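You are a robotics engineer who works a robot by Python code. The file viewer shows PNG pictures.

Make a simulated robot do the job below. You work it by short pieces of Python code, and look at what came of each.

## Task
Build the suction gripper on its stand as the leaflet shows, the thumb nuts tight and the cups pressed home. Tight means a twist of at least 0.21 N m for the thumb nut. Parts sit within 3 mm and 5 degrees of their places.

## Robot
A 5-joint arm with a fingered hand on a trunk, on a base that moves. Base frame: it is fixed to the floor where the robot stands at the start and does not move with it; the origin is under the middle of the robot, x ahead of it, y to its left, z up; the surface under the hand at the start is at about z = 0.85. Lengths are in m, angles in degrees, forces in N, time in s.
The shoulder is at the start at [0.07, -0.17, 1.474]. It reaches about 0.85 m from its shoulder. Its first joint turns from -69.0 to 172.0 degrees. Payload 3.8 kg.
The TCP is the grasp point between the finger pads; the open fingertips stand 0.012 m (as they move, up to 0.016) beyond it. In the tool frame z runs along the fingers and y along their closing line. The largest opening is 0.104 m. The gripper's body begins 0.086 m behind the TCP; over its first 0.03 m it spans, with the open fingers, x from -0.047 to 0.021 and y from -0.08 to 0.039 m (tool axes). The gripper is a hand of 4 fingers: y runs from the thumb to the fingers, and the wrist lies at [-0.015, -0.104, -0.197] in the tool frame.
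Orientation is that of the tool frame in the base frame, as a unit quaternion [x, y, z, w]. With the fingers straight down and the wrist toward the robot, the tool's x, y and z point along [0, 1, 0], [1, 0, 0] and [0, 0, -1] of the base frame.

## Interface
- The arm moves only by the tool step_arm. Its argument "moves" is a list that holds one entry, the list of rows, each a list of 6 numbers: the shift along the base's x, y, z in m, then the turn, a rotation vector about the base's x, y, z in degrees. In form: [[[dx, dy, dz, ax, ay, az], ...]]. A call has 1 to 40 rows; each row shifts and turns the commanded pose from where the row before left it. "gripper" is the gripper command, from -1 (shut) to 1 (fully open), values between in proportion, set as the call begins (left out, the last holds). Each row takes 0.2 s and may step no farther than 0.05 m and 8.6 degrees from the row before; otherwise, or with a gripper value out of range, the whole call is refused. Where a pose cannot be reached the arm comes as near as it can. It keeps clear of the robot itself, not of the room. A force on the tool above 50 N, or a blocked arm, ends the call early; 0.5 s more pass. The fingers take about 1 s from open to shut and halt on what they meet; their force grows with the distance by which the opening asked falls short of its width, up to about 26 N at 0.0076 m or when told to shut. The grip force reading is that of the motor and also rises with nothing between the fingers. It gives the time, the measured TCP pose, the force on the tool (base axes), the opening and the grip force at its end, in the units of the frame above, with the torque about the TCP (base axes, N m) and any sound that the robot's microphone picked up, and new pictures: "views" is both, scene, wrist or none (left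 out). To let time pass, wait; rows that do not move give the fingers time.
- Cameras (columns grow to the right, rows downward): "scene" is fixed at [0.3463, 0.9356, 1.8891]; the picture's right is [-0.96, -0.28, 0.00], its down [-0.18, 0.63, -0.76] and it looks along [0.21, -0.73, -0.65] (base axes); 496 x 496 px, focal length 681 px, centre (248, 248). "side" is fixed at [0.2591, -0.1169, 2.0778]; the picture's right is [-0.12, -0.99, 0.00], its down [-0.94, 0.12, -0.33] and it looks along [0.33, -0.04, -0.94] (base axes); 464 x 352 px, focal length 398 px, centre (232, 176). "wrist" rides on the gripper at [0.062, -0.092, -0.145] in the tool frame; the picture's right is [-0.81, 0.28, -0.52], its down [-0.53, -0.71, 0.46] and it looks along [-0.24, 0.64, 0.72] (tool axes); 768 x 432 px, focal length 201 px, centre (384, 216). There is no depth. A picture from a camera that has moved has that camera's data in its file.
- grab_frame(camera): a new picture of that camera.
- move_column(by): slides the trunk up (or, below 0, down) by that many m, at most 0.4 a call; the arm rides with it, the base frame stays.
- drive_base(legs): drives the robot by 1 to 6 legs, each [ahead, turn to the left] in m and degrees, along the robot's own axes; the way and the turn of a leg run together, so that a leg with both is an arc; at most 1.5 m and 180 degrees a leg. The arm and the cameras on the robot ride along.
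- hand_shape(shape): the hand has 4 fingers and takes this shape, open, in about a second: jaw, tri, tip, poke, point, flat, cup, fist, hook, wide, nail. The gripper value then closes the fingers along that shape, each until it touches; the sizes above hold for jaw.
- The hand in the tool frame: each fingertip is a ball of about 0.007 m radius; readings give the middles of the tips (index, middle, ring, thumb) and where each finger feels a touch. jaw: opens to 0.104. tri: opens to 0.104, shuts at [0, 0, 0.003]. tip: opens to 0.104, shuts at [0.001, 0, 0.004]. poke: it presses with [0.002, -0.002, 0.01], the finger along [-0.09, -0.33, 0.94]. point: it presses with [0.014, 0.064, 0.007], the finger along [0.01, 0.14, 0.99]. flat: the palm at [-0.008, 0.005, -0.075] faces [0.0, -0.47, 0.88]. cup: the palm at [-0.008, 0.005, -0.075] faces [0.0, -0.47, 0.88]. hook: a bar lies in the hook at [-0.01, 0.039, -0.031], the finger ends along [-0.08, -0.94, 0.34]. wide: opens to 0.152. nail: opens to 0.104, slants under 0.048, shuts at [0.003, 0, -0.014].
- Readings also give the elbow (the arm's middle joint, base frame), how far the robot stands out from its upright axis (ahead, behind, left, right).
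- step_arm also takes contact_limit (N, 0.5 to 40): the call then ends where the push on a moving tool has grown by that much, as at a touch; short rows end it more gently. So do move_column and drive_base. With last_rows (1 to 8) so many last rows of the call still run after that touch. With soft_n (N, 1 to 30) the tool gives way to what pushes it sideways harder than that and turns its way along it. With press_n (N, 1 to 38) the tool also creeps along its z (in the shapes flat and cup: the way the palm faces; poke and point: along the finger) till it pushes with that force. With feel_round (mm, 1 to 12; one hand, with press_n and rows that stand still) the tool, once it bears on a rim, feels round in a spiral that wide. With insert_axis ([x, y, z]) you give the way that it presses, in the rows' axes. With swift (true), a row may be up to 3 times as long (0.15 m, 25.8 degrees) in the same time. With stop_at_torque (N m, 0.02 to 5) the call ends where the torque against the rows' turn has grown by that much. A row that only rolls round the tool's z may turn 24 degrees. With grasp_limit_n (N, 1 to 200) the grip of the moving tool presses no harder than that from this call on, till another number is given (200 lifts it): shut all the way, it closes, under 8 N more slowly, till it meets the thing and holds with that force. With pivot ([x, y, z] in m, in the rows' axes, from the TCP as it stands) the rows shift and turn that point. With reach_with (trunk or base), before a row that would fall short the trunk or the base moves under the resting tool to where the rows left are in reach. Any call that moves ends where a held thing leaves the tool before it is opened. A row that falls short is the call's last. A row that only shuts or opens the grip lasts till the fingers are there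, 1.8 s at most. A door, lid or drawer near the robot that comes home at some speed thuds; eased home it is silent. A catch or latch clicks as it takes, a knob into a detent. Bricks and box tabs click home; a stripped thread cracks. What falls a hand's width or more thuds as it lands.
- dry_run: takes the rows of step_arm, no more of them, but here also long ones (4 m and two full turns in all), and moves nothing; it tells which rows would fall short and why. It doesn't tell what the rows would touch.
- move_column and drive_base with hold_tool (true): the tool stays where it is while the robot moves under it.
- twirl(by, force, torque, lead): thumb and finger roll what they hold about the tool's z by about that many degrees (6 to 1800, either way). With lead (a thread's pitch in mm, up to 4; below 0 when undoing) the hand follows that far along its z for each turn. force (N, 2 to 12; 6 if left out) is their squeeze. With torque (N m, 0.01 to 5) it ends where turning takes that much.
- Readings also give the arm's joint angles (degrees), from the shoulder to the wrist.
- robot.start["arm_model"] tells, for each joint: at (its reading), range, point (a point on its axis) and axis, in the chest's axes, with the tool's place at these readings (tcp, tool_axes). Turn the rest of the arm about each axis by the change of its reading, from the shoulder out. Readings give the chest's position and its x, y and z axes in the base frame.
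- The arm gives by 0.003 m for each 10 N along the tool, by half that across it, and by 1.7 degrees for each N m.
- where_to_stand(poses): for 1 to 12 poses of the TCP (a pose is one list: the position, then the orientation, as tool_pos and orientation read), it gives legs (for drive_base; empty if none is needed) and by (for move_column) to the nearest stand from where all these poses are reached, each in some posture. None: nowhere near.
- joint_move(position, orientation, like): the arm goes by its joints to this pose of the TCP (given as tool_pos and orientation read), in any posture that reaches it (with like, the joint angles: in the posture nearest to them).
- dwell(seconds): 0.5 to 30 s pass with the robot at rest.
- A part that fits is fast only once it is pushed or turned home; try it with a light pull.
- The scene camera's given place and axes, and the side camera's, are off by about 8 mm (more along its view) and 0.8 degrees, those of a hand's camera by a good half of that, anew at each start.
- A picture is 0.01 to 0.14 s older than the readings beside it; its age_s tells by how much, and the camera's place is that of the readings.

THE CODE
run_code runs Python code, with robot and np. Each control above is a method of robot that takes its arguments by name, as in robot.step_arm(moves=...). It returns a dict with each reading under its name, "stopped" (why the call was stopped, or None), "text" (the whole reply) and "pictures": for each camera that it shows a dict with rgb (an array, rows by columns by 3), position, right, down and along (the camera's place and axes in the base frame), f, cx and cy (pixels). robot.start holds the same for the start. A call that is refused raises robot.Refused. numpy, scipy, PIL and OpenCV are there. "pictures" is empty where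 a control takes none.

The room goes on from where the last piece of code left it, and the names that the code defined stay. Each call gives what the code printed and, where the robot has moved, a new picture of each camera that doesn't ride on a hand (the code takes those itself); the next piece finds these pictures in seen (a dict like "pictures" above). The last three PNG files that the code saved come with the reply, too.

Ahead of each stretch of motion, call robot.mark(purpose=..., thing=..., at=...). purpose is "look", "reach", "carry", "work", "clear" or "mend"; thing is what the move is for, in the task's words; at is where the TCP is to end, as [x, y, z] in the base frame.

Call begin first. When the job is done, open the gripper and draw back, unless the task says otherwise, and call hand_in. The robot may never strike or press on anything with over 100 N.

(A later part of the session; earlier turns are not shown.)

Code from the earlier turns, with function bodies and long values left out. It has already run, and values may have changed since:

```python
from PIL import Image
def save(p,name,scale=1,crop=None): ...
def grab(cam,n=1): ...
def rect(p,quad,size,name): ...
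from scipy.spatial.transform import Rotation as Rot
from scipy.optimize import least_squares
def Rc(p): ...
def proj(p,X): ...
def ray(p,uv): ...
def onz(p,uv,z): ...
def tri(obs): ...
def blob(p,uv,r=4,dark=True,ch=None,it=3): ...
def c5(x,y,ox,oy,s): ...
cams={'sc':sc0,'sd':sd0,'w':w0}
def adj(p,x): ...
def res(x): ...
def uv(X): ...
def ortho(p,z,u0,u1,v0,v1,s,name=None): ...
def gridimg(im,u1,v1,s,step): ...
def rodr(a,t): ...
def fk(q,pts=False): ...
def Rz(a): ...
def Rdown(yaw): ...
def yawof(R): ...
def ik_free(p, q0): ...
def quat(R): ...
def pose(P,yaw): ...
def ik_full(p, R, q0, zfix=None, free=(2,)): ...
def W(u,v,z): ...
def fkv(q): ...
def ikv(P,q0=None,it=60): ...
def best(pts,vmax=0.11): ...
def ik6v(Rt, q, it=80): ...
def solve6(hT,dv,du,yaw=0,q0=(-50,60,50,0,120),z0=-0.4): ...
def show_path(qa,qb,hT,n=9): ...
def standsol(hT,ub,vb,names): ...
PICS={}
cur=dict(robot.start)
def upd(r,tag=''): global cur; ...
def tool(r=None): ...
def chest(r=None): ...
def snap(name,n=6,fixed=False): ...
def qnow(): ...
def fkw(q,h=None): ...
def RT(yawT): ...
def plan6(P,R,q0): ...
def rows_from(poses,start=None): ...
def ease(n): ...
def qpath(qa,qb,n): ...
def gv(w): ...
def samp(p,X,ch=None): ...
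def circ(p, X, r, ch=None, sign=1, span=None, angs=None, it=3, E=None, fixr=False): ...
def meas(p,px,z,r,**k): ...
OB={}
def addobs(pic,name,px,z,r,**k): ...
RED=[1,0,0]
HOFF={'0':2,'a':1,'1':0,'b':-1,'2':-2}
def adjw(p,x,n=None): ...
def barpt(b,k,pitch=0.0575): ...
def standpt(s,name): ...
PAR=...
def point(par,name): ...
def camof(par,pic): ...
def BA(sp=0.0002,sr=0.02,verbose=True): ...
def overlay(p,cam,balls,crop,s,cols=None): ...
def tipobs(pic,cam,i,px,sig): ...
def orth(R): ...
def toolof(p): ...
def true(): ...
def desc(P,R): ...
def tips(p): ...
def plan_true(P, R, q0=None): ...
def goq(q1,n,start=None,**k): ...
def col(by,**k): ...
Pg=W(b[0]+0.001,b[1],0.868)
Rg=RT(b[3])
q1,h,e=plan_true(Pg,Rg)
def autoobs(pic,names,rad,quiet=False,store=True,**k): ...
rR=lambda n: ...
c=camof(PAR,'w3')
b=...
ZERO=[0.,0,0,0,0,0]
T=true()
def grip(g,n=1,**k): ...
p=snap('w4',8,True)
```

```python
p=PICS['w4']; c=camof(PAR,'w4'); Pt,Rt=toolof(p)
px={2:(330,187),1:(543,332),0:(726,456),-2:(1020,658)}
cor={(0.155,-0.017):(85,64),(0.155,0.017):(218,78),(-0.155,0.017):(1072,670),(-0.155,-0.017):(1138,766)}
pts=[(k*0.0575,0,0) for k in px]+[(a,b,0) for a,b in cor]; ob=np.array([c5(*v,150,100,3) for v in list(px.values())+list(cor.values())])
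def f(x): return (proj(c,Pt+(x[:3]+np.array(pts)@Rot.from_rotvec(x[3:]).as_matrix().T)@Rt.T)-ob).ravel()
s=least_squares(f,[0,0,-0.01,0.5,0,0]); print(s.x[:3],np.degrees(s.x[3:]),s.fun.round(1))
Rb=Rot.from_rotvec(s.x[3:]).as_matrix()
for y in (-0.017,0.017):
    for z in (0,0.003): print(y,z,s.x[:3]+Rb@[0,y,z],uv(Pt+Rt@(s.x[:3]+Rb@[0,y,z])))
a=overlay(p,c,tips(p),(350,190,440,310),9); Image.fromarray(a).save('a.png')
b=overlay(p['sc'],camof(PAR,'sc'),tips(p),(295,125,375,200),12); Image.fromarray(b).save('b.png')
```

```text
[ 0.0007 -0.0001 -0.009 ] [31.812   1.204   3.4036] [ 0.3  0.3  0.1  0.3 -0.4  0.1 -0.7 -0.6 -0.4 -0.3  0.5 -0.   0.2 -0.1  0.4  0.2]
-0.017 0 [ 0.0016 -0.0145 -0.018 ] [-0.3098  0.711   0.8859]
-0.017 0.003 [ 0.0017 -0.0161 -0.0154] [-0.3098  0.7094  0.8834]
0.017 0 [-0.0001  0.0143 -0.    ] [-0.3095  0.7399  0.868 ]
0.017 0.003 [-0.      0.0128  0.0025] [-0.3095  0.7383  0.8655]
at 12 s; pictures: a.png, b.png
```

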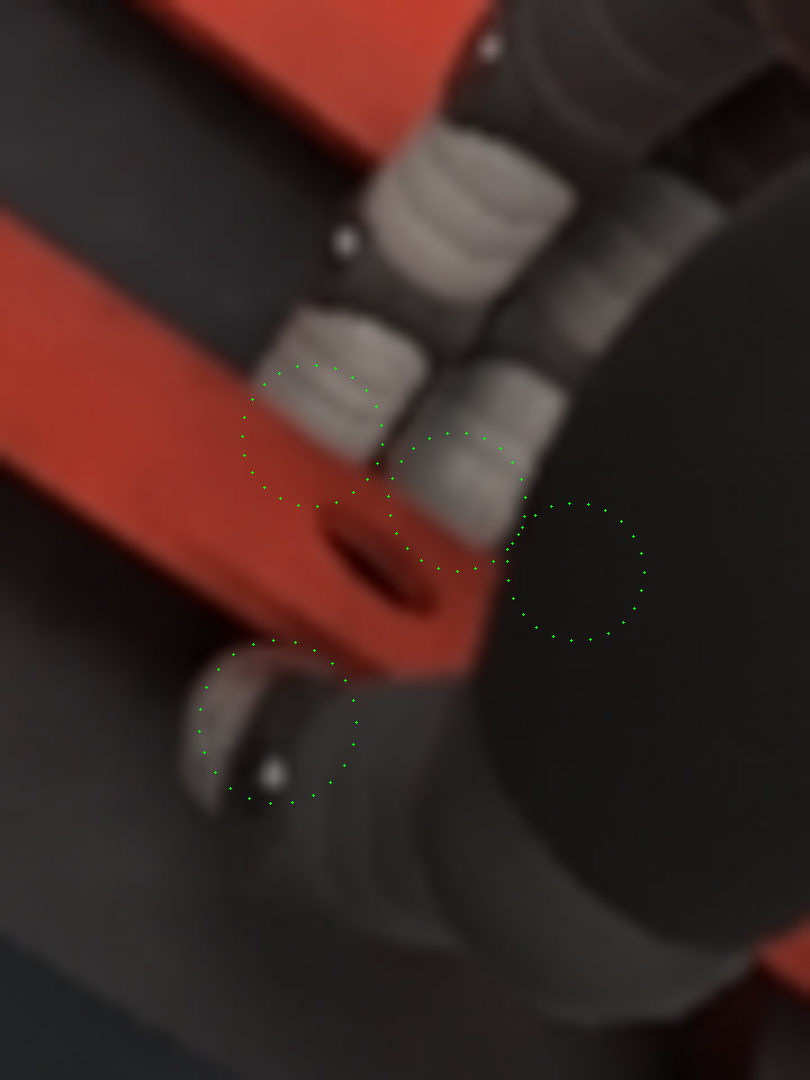

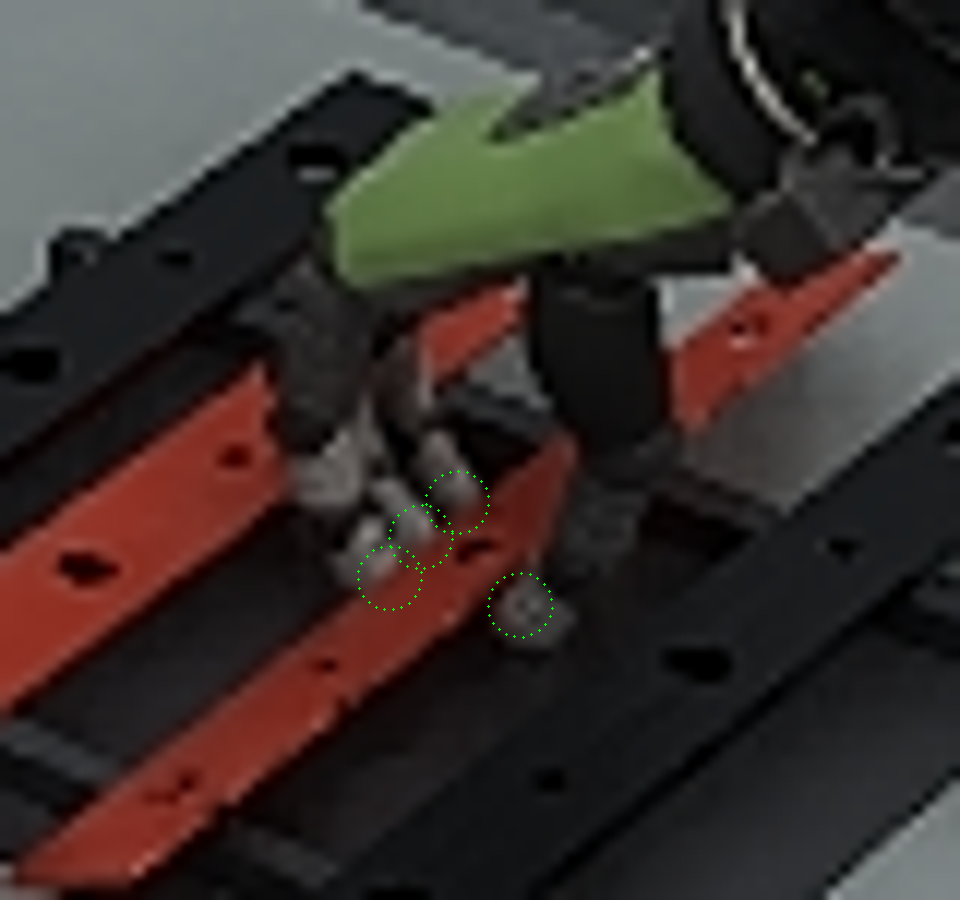

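```python
robot.mark(purpose='mend',thing='first red sealing strip, rolled in the pinch',at=list(map(float,tool()[0]+[0,0,0.005])))
grip(gv(0.046),2)
col(0.0048); print(desc(*true()))
p=snap('w5',8,True); save(p,'a.png',3,(150,100,550,400))
def fitbar(pic,guess,holes,rad=rR,ch=RED,fixz=None,flat=True,sign=1,quiet=False,**k):
    # guess: (P,R) of the bar's top face, x along the bar to the left, y across, z down
    c=camof(PAR,pic); P,R=guess
    for it in range(2):
        ob=[];pts=[]
        for h in holes:
            X,rr,e=circ(c,P+R[:,0]*HOFF[h]*0.0575,rad(h),ch=ch,E=R[:,:2].T,sign=sign,**k)
            ob.append(proj(c,X)[0]);pts.append([HOFF[h]*0.0575,0,0])
            if it and not quiet: print('  ',h,'r %.2f e %.2f'%(rr*1000,e),end='')
        ob=np.array(ob);pts=np.array(pts)
        def mk(x): return P+R@x[:3],R@Rot.from_rotvec([0,x[3],x[4]]).as_matrix()
        def f(x):
            P2,R2=mk(x); r=[(proj(c,P2+pts@R2.T)-ob).ravel()/0.1]
            if flat: r.append([R2[2,0]/1e-4])
            if fixz: r.append([(P2[2]-fixz)/1e-4])
            return np.concatenate(r)
        s=least_squares(f,np.zeros(5)); P,R=mk(s.x)
    if not quiet: print('\n   res',(s.fun*0.1).round(2))
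    return P,R
Image.fromarray(gridimg(ortho(camof(PAR,'w5'),PAR['RB'][2],-0.5,-0.08,0.58,0.9,0.0003),-0.08,0.9,0.0003,0.02)).save('b.png')
```

```text
grip t=13.8 uvz [-0.3131  0.7276  0.8678] yawT 4.10 tilt -0.20 0.28 F [0.3, -0.2, 0.1] w 0.0461 ff 0.0 q [-52.5  71.1  55.    8.7 106.5] chest 1.3632 
   tips [[0.0061, 0.0302, 0.0041], [-0.0112, 0.0297, 0.0042], [-0.0281, 0.0302, -0.0001], [0.0, -0.0315, 0.0033]] {}
col t=14.5 uvz [-0.3123  0.7265  0.8734] yawT 4.10 tilt -0.29 0.21 F [0.2, 0.5, 0.8] w 0.0458 ff 0.0 q [-52.3  71.   55.    8.5 106.3] chest 1.3699 
uvz [-0.3103  0.7253  0.8728] yawT 4.07 tilt -0.18 0.20
at 15 s; pictures: scene, side, a.png, b.png
```

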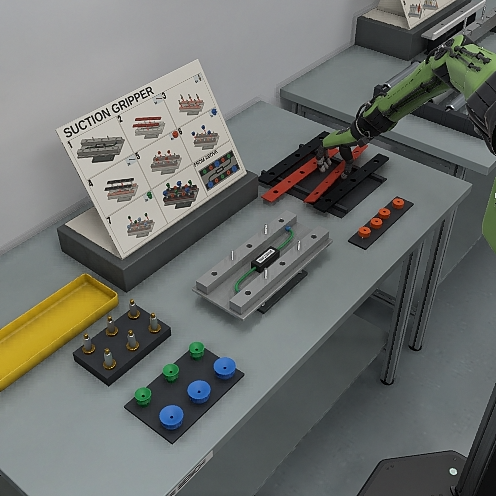

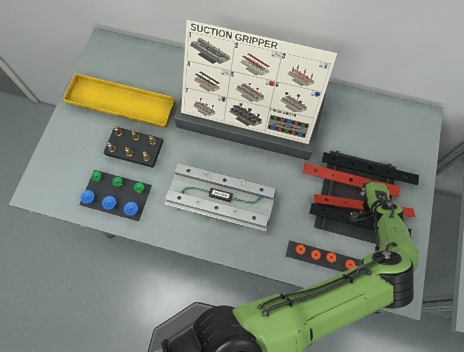

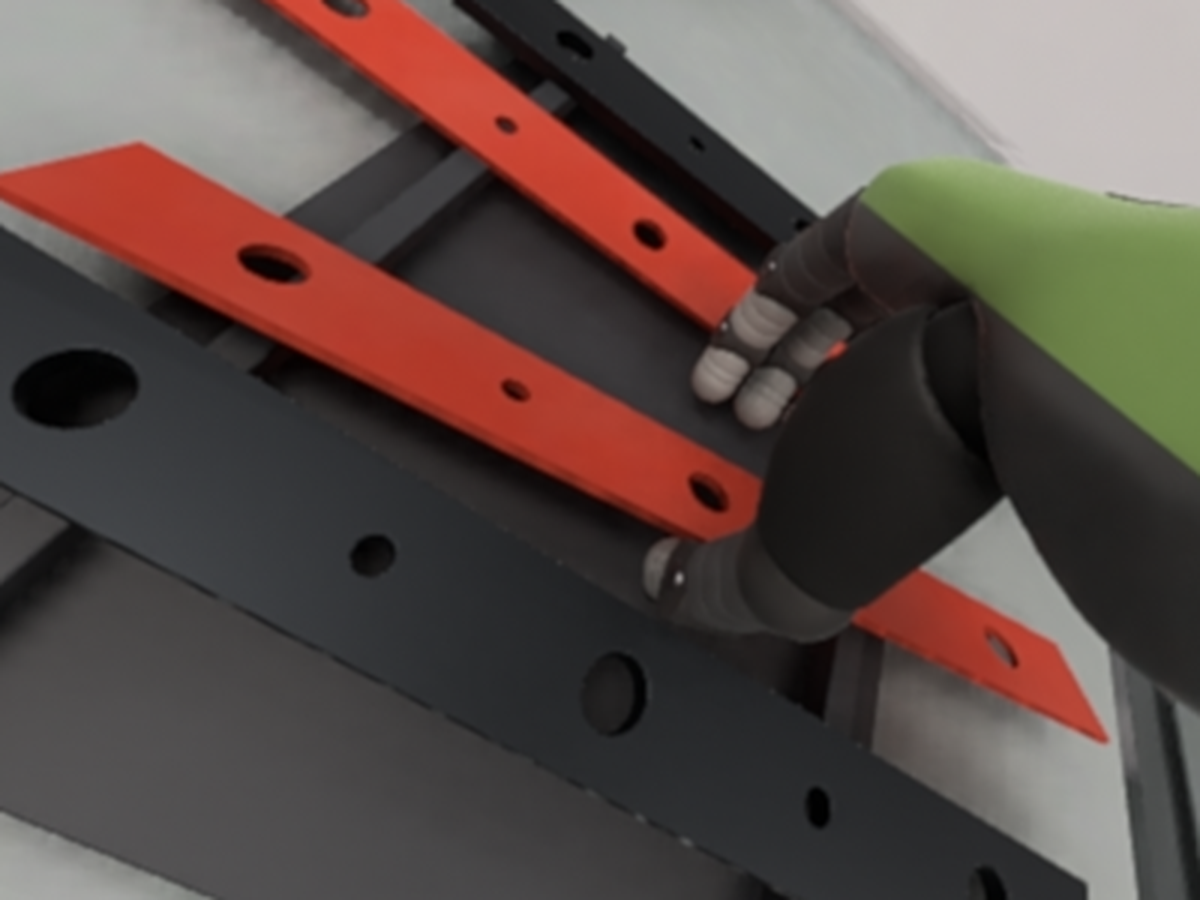

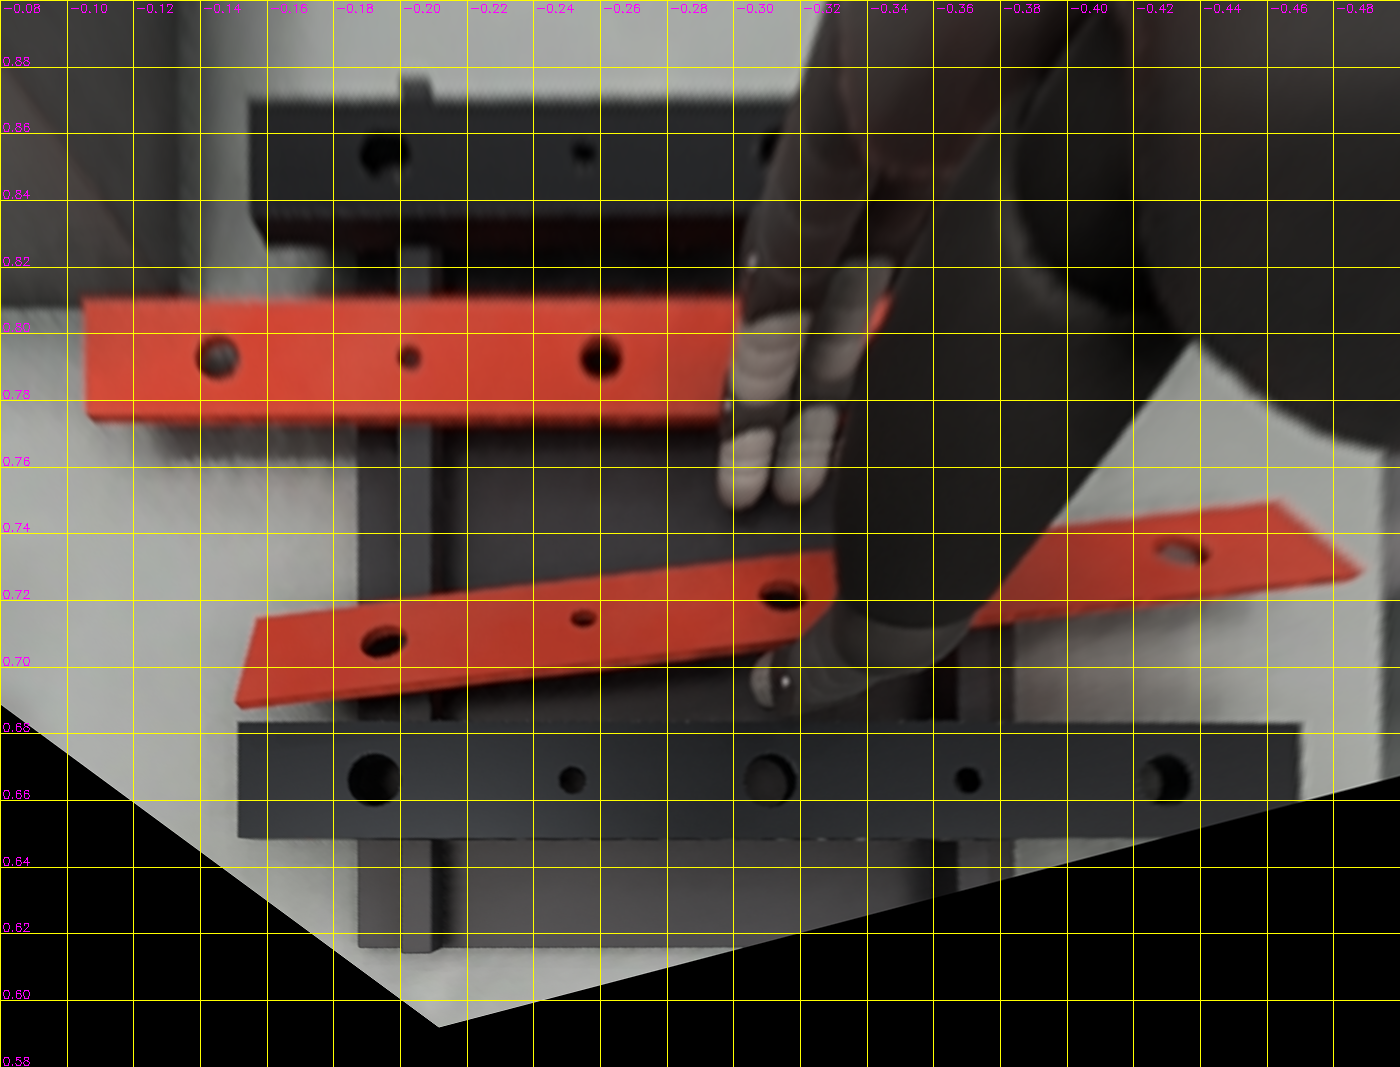

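```python
def pnp(pic,px,cor,x0=(0,0,-0.005,0.3,0,0)):
    p=PICS[pic]; c=camof(PAR,pic); Pt,Rt=toolof(p)
    pts=[(k*0.0575,0,0) for k in px]+[(a,b,0) for a,b in cor]; ob=np.array([c5(*v,150,100,3) for v in list(px.values())+list(cor.values())])
    def f(x): return (proj(c,Pt+(x[:3]+np.array(pts)@Rot.from_rotvec(x[3:]).as_matrix().T)@Rt.T)-ob).ravel()
    s=least_squares(f,x0); print(s.x[:3],np.degrees(s.x[3:]),s.fun.round(1))
    Rb=Rot.from_rotvec(s.x[3:]).as_matrix()
    for y in (-0.017,0.017):
        for z in (0,0.003): print(y,z,s.x[:3]+Rb@[0,y,z],uv(Pt+Rt@(s.x[:3]+Rb@[0,y,z])))
    return s.x[:3],Rb
pnp('w5',{2:(274,264),1:(515,390),0:(708,493),-2:(1001,648)},{(0.155,0.017):(141,142),(-0.155,0.017):(1057,643),(-0.155,-0.017):(1108,741)})
p=PICS['w5']; c=camof(PAR,'w5')
a=overlay(p,c,tips(p),(340,200,440,330),9); Image.fromarray(a).save('a.png')
b=overlay(p['sc'],camof(PAR,'sc'),tips(p),(295,125,375,200),12); Image.fromarray(b).save('b.png')
print(cur['text'])
```

```text
[-0.001  -0.0078 -0.0014] [23.2304 -0.332  -2.4776] [ 0.3  0.3 -0.2  0.3 -0.1 -0.1 -0.3 -0.5 -0.  -0.4 -0.3 -0.   0.5  0.4]
-0.017 0 [-0.0017 -0.0234 -0.0081] [-0.3137  0.702   0.8808]
-0.017 0.003 [-0.0018 -0.0246 -0.0053] [-0.3138  0.7008  0.8781]
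0.017 0 [-0.0003  0.0078  0.0053] [-0.3101  0.7331  0.8675]
0.017 0.003 [-0.0004  0.0066  0.0081] [-0.3103  0.7319  0.8648]
t: 14.5
tool_pos: [0.5486, -0.5696, 0.8734]
orientation: [0.813, 0.583, -0.001, 0.003]
ft_force: [0.2, 0.5, 0.8]
ft_torque: [-0.02, -0.01, 0.03]
gripper_width: 0.0458
finger_force: 0.0
shape: jaw
fingertips: [[0.0061, 0.0302, 0.0041], [-0.0112, 0.0297, 0.0042], [-0.0281, 0.0302, -0.0001], [0.0, -0.0315, 0.0033]]
joint angles: [-52.3, 71.0, 0.0, 55.0, 0.0, 8.5, 106.3]
elbow: [0.2911, -0.4257, 1.282]
trunk travel left (down, up): [-0.821, 0.119]
robot x, y, heading: [0.0814, 0.0169, 25.1]
stands out: [0.272, 0.272, 0.309, 0.798]
chest position: [0.0837, 0.0182, 1.3699]
chest axes: [[0.9049, 0.4257, 0.0002], [-0.4257, 0.9049, 0.0], [-0.0001, -0.0001, 1.0]]
at 15 s; pictures: a.png, b.png
```

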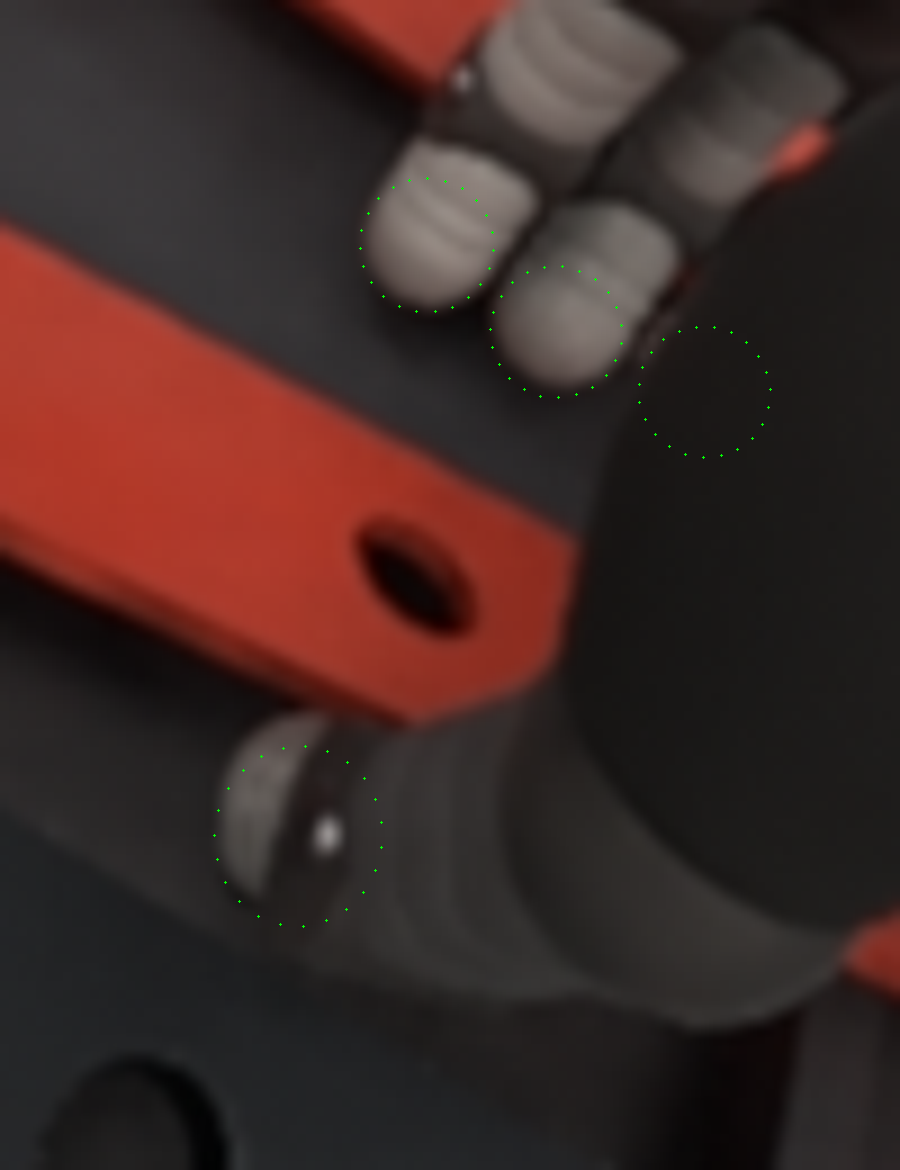

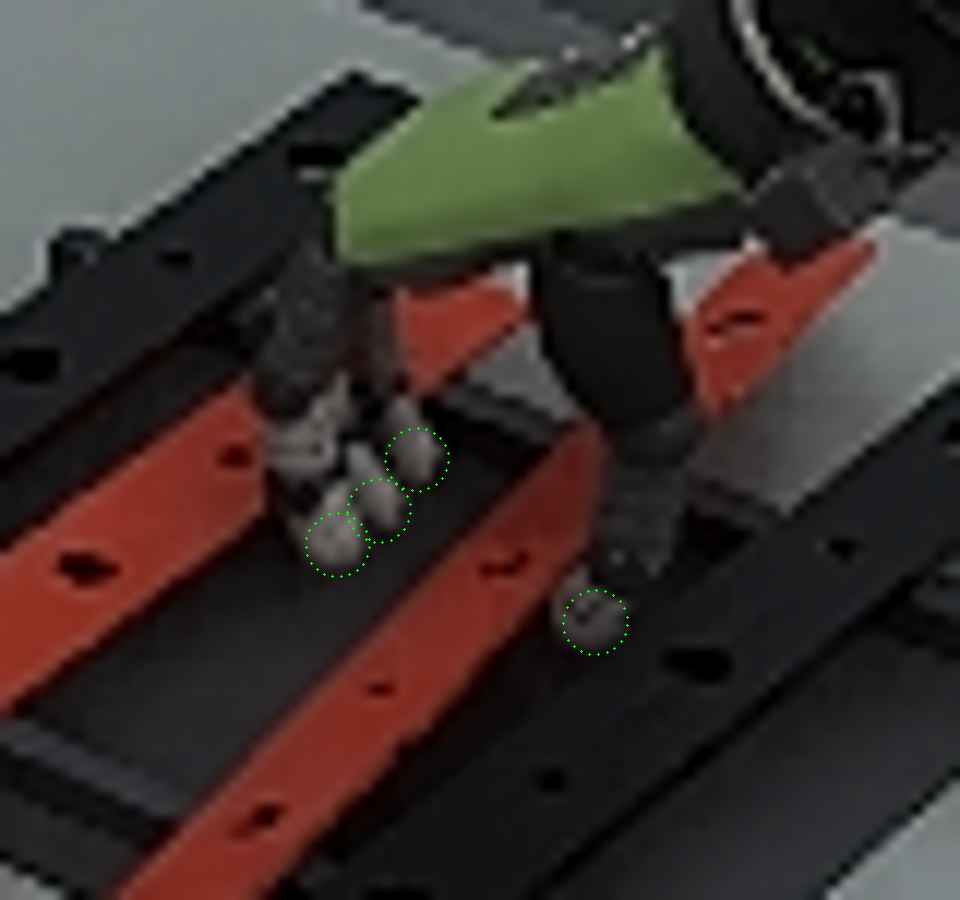

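```python
grip(gv(0.053),2)
p=snap('w6',8,True); save(p,'a.png',3,(150,100,550,400))
Image.fromarray(gridimg(ortho(camof(PAR,'w6'),PAR['RB'][2],-0.5,-0.08,0.58,0.9,0.0003),-0.08,0.9,0.0003,0.02)).save('b.png')
```

```text
grip t=15.3 uvz [-0.3125  0.7272  0.8731] yawT 4.17 tilt -0.29 0.21 F [0.4, 0.1, -0.2] w 0.0525 ff 0.2 q [-52.3  71.   55.    8.6 106.3] chest 1.3698 
   tips [[0.0061, 0.0332, 0.0035], [-0.0116, 0.0339, 0.0035], [-0.0282, 0.0344, 0.0006], [0.0, -0.0352, 0.0032]] {}
at 15 s; pictures: scene, side, a.png, b.png
```

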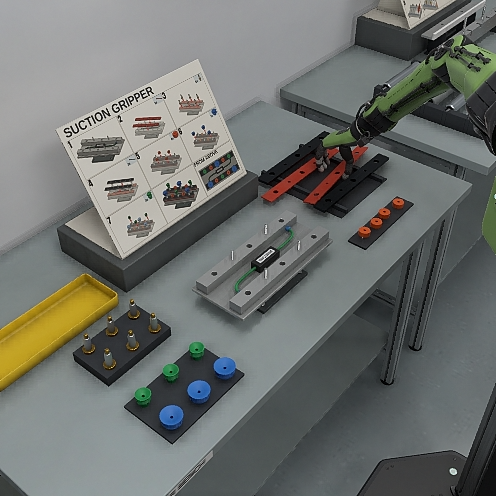

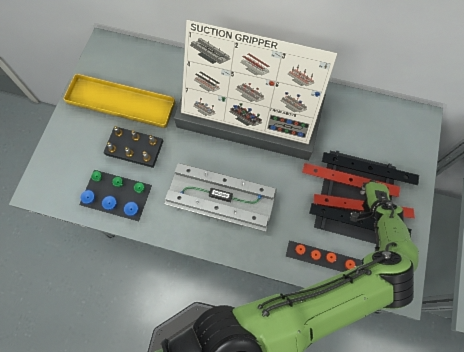

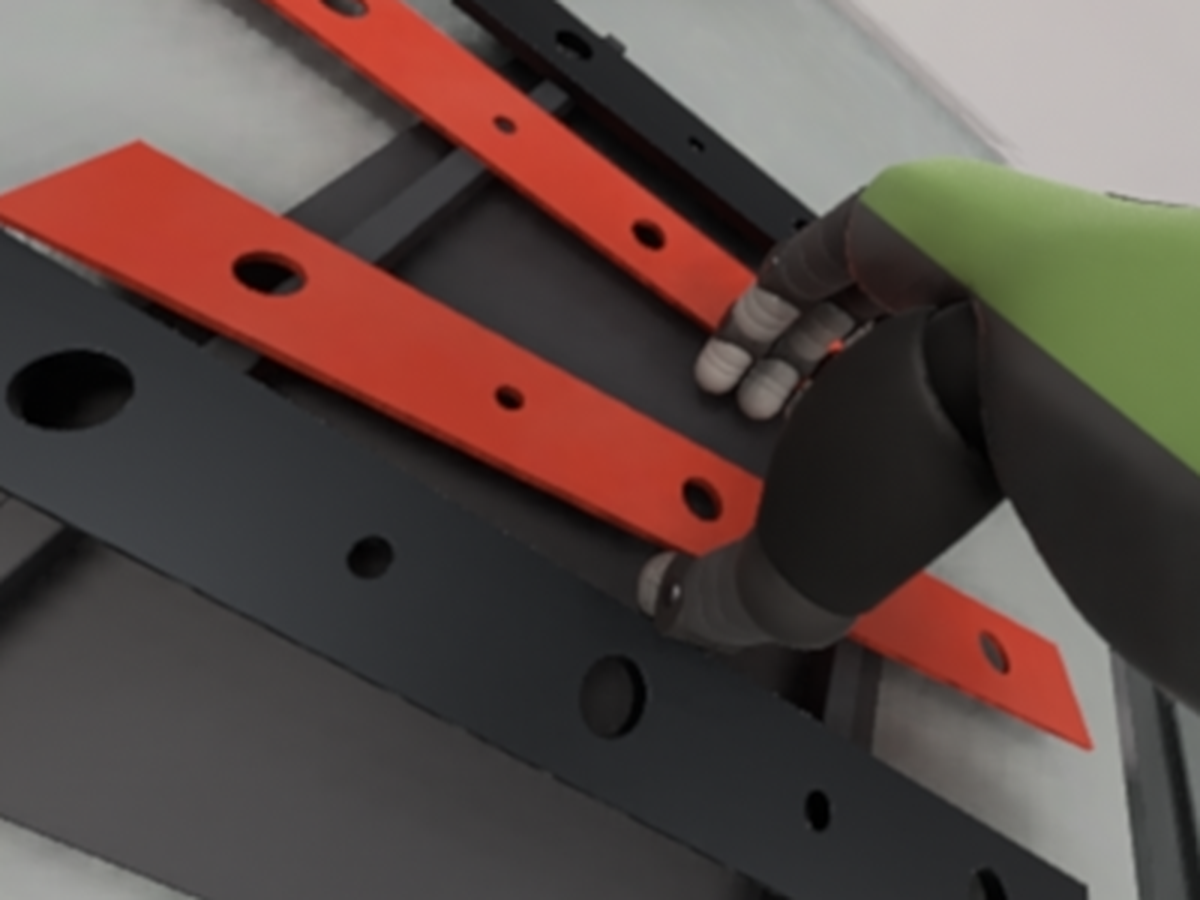

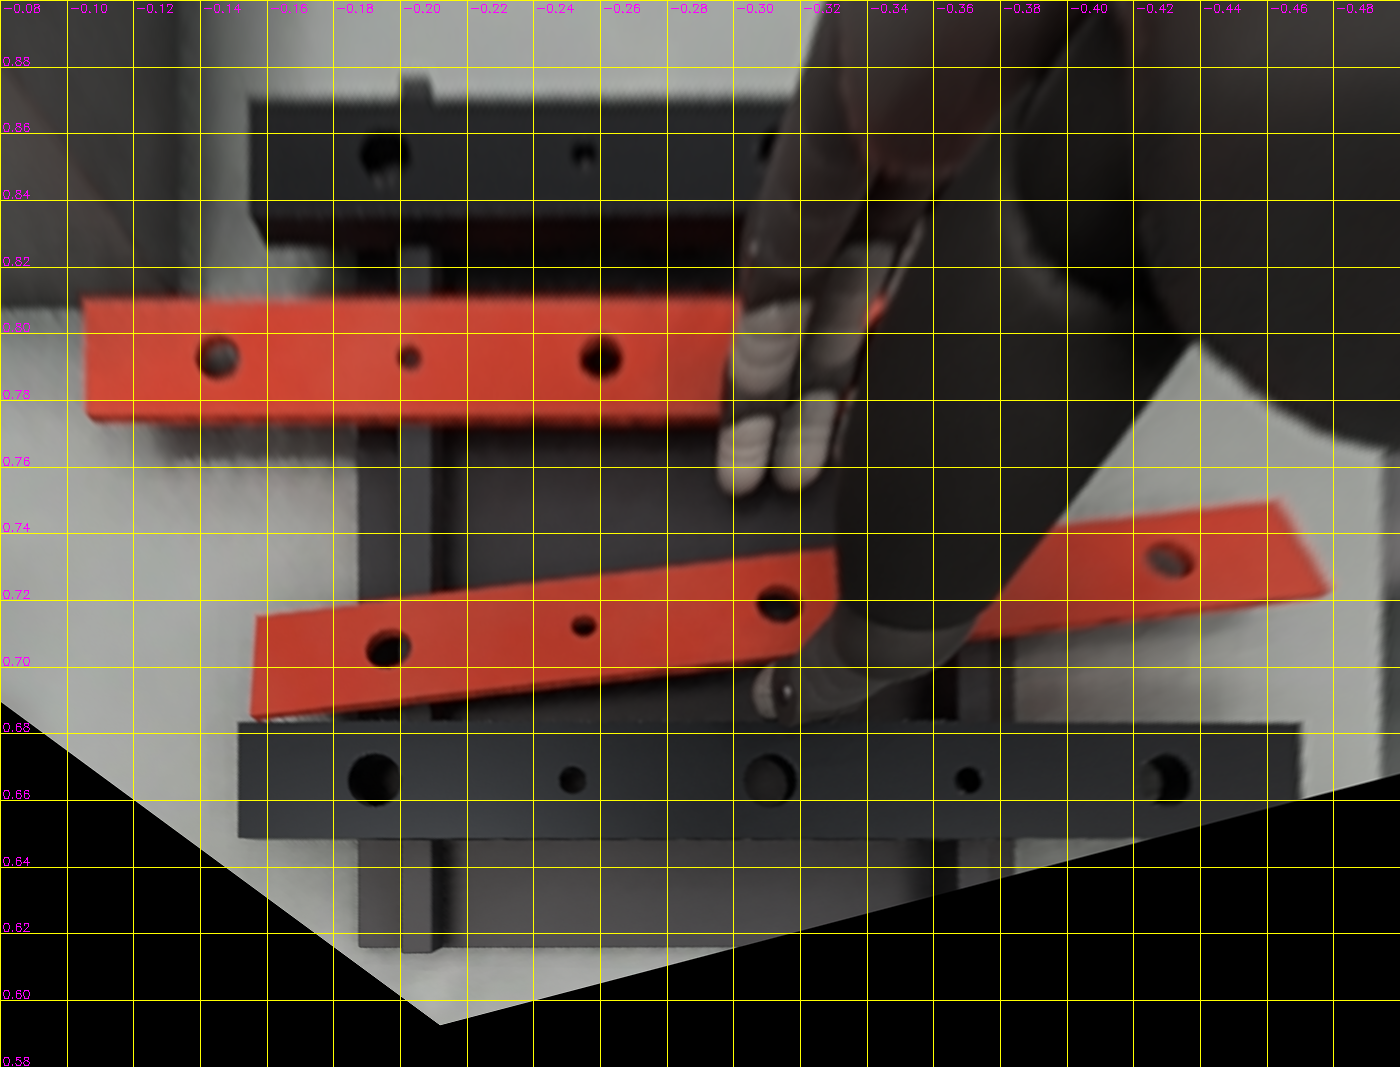

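```python
pnp('w6',{2:(269,273),1:(509,397),0:(702,499),-2:(994,652)},{(0.155,0.017):(139,141),(-0.155,0.017):(1057,645),(-0.155,-0.017):(1092,748)})
p=PICS['w6']; c=camof(PAR,'w6')
g=lambda im:np.clip(255*(im/255.)**0.55,0,255).astype(np.uint8)
a=[g(overlay(PICS[k],camof(PAR,k),tips(PICS[k]),(350,245,410,325),8)) for k in ('w4','w5','w6')]; Image.fromarray(np.hstack(a)).save('a.png')
b=[g(overlay(PICS[k]['sc'],camof(PAR,'sc'),tips(PICS[k]),(315,150,360,190),11)) for k in ('w4','w5','w6')]; Image.fromarray(np.hstack(b)).save('b.png')
```

```text
[-0.0008 -0.009   0.0011] [13.6051 -0.0868 -2.4519] [ 0.4  0.3 -0.1  0.4 -0.3 -0.1 -0.3 -0.3 -0.1 -0.4 -0.3 -0.4  0.6  0.5]
-0.017 0 [-0.0015 -0.0256 -0.0029] [-0.3139  0.7005  0.8754]
-0.017 0.003 [-0.0016 -0.0263  0.    ] [-0.314   0.6998  0.8724]
0.017 0 [-0.0001  0.0075  0.0051] [-0.3101  0.7334  0.8675]
0.017 0.003 [-0.0001  0.0068  0.008 ] [-0.3102  0.7327  0.8646]
at 15 s; pictures: a.png, b.png
```

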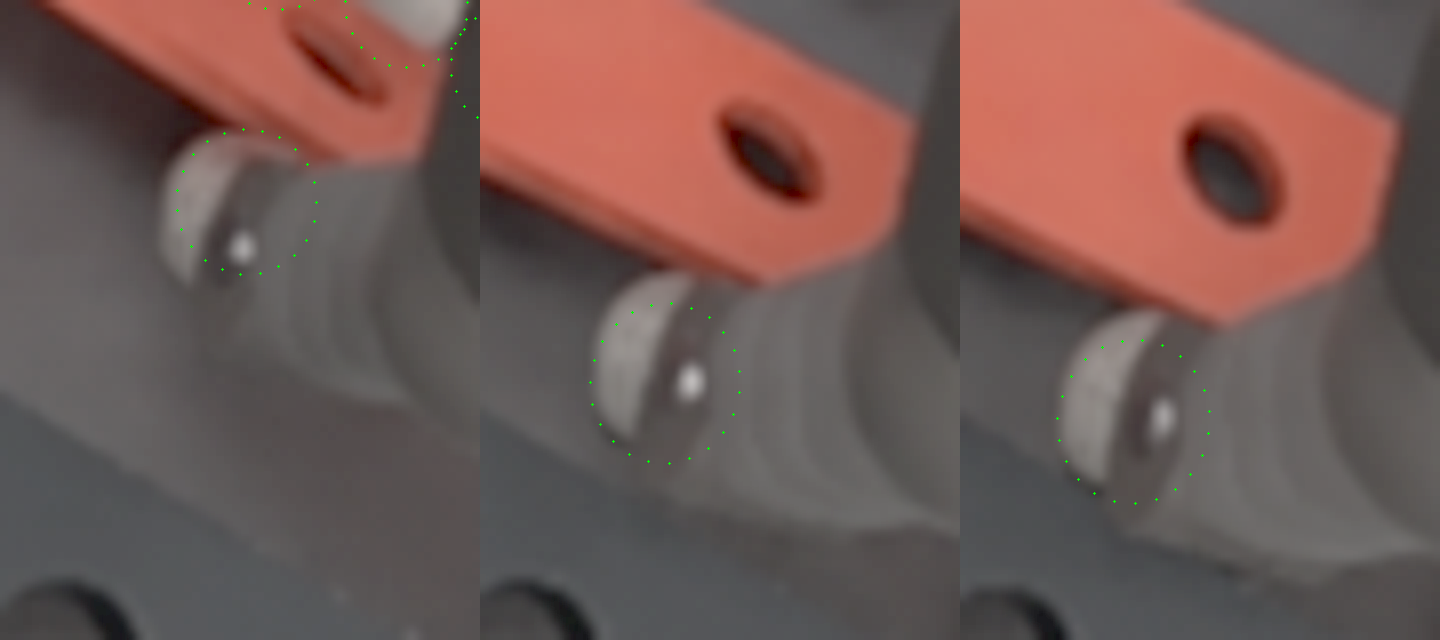

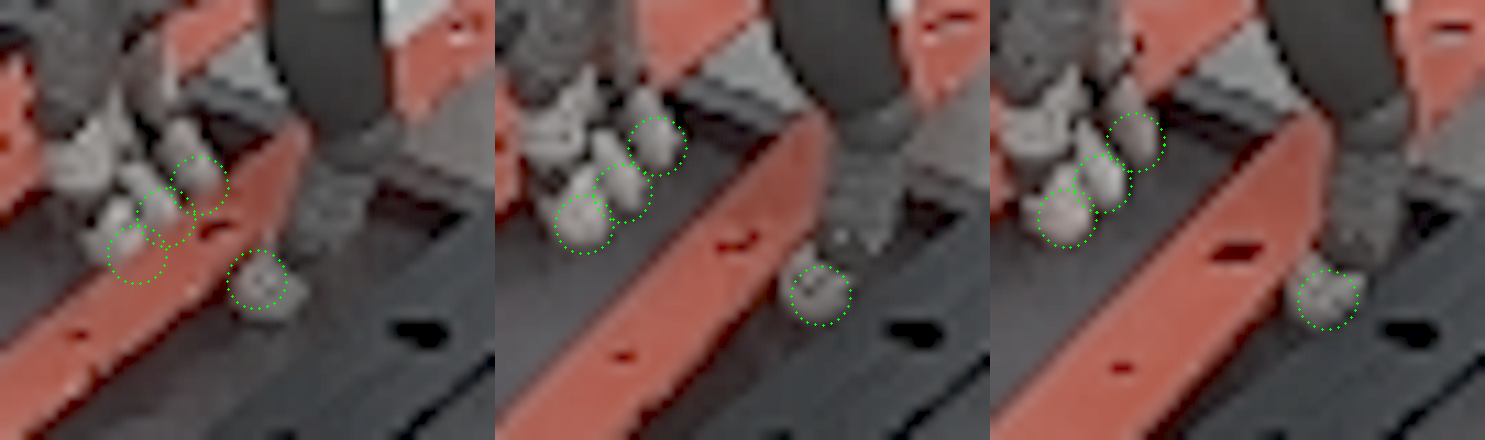

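```python
def barR(yawT,roll=0): return RT(yawT)@Rot.from_rotvec([np.radians(roll),0,0]).as_matrix()
grip(gv(0.042),2,grasp_limit_n=4)
p=snap('w7',6); save(p,'a.png',3,(150,100,550,400))
grip(gv(0.052),2)
p=snap('w8',8,True); save(p,'b.png',3,(150,100,550,400))
Image.fromarray(gridimg(ortho(camof(PAR,'w8'),PAR['RB'][2],-0.5,-0.08,0.58,0.9,0.0003),-0.08,0.9,0.0003,0.02)).save('c.png')
```

```text
grip t=16.4 uvz [-0.3126  0.727   0.873 ] yawT 4.10 tilt -0.29 0.21 F [-0.3, 0.0, 0.3] w 0.0422 ff 0.0 q [-52.2  71.   55.    8.6 106.2] chest 1.3698 
   tips [[0.0054, 0.0283, 0.0041], [-0.0112, 0.0281, 0.0038], [-0.0276, 0.0286, 0.0], [0.0001, -0.0288, 0.0031]] {}
grip t=17.2 uvz [-0.3125  0.7271  0.873 ] yawT 4.10 tilt -0.29 0.21 F [0.3, 0.5, -0.3] w 0.0501 ff 0.0 q [-52.2  71.   55.    8.6 106.2] chest 1.3698 
   tips [[0.006, 0.0329, 0.0045], [-0.0107, 0.0331, 0.0041], [-0.0278, 0.0334, 0.0005], [0.0001, -0.0341, 0.0032]] {}
at 17 s; pictures: scene, side, a.png, b.png, c.png
```

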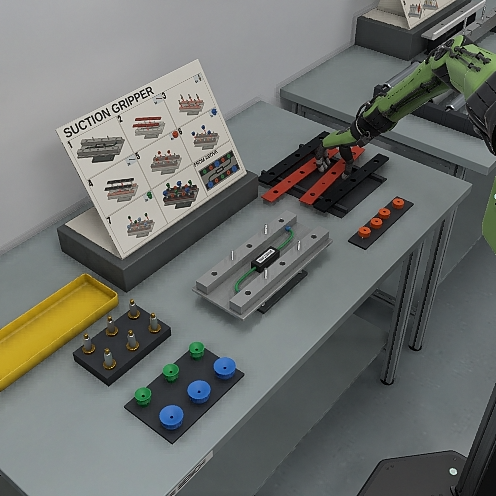

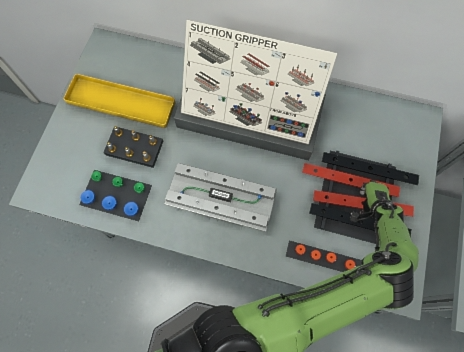

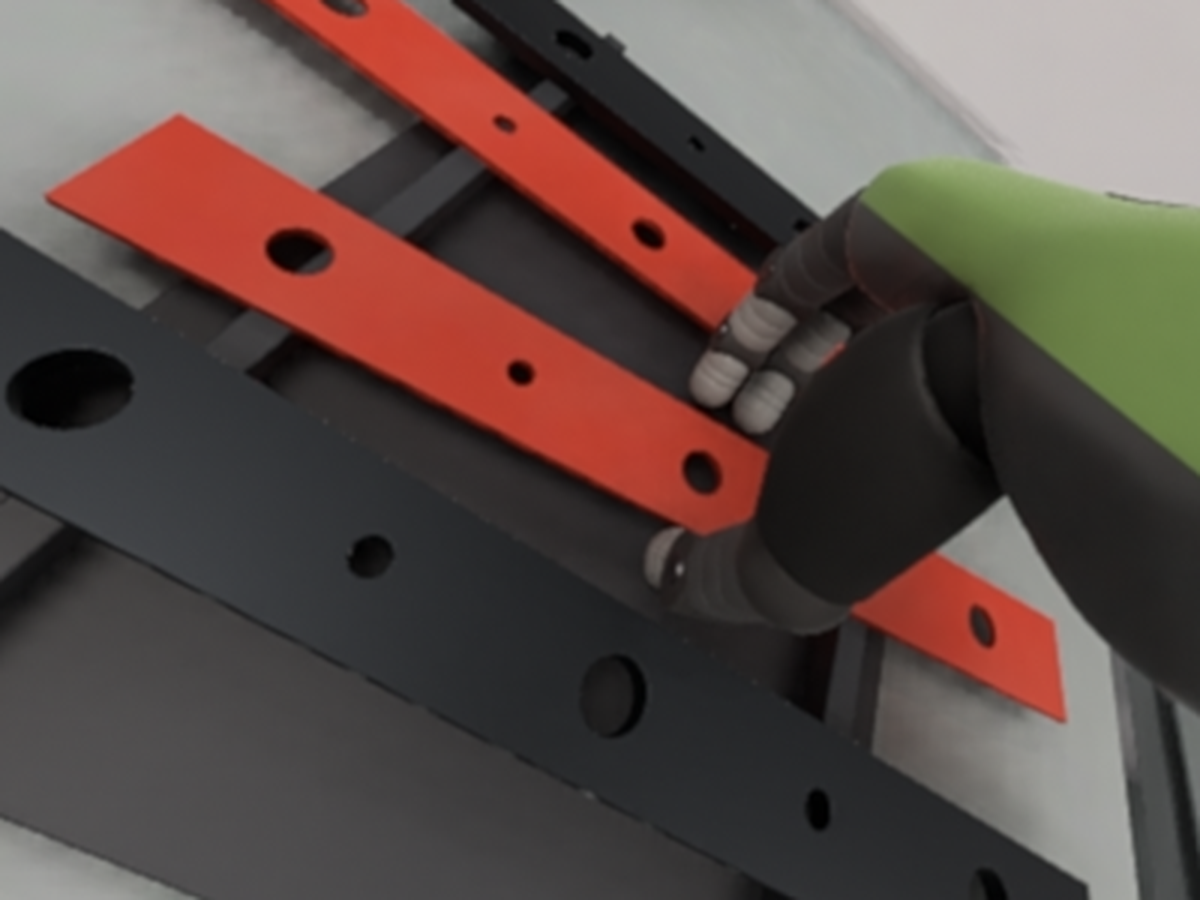

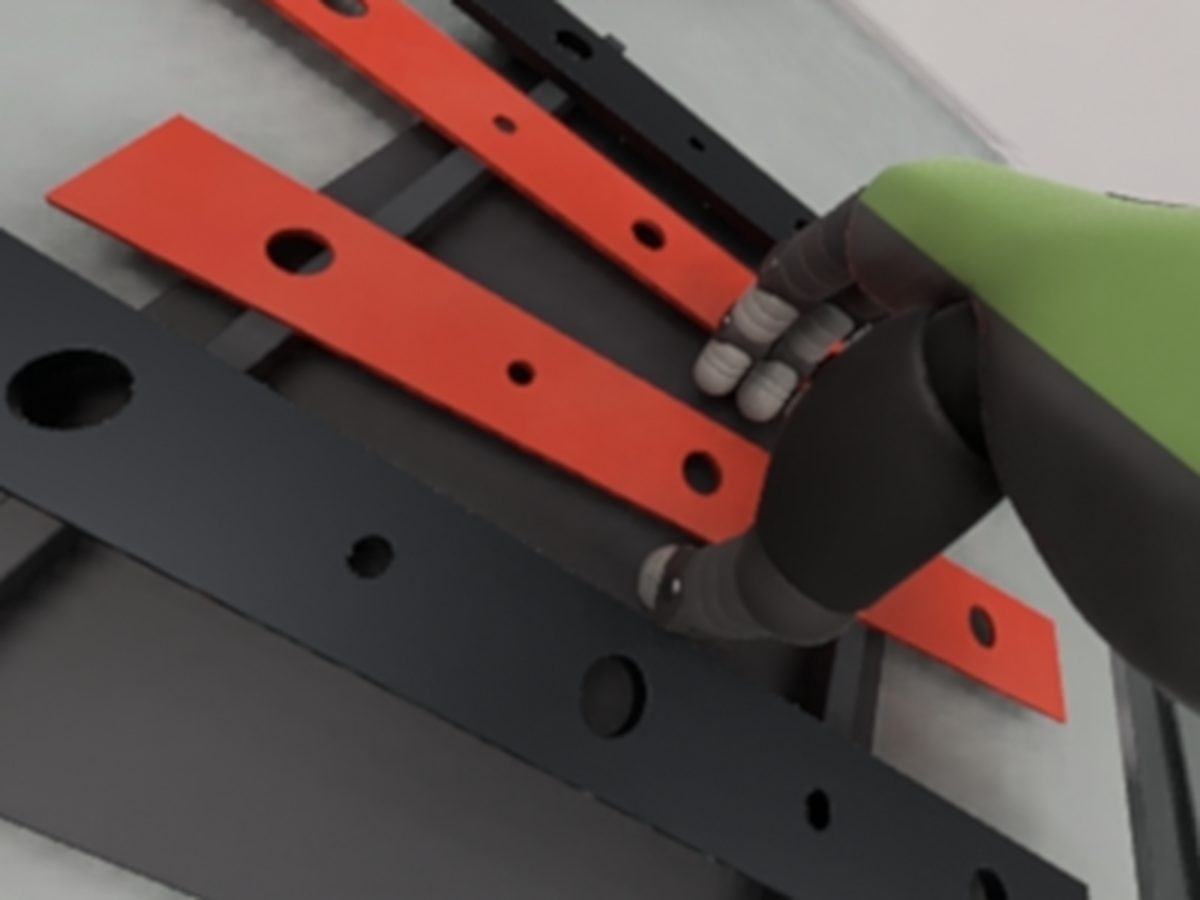

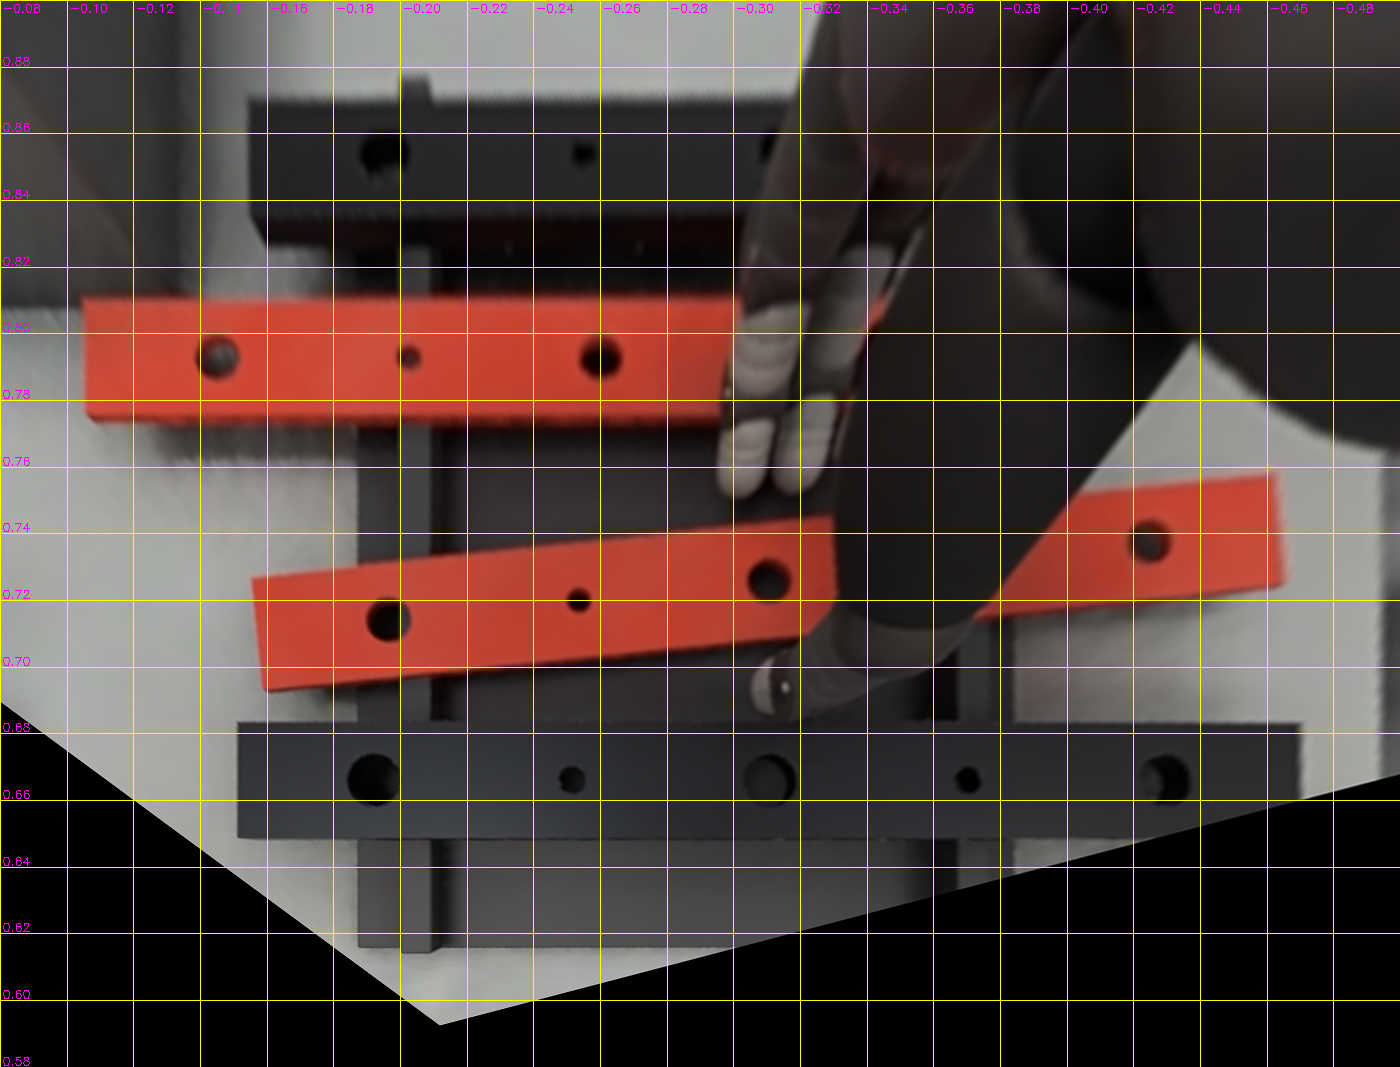

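```python
robot.mark(purpose='reach',thing='first red sealing strip',at=list(map(float,tool()[0])))
r=grip(-1,1,grasp_limit_n=5)
p=snap('w9',8,True); save(p,'a.png',3,(150,100,550,400))
Image.fromarray(gridimg(ortho(camof(PAR,'w9'),PAR['RB'][2],-0.5,-0.08,0.58,0.9,0.0003),-0.08,0.9,0.0003,0.02)).save('c.png')
```

```text
grip t=18.9 uvz [-0.3127  0.7267  0.8734] yawT 4.17 tilt -0.29 0.21 F [-0.4, -0.2, 1.1] w 0.0307 ff 5.1 q [-52.3  71.   55.    8.6 106.2] chest 1.3698 
   tips [[0.0064, 0.02, 0.0037], [-0.0114, 0.0209, 0.0037], [-0.0271, 0.0186, 0.0005], [0.0003, -0.0241, 0.0024]] {'touch': [[0.006, 0.0148, 0.005], [-0.0104, 0.0148, 0.0051], [-0.0264, 0.0149, 0.0051], [0.0001, -0.0189, 0.005]]}
at 19 s; pictures: scene, side, a.png, c.png
```

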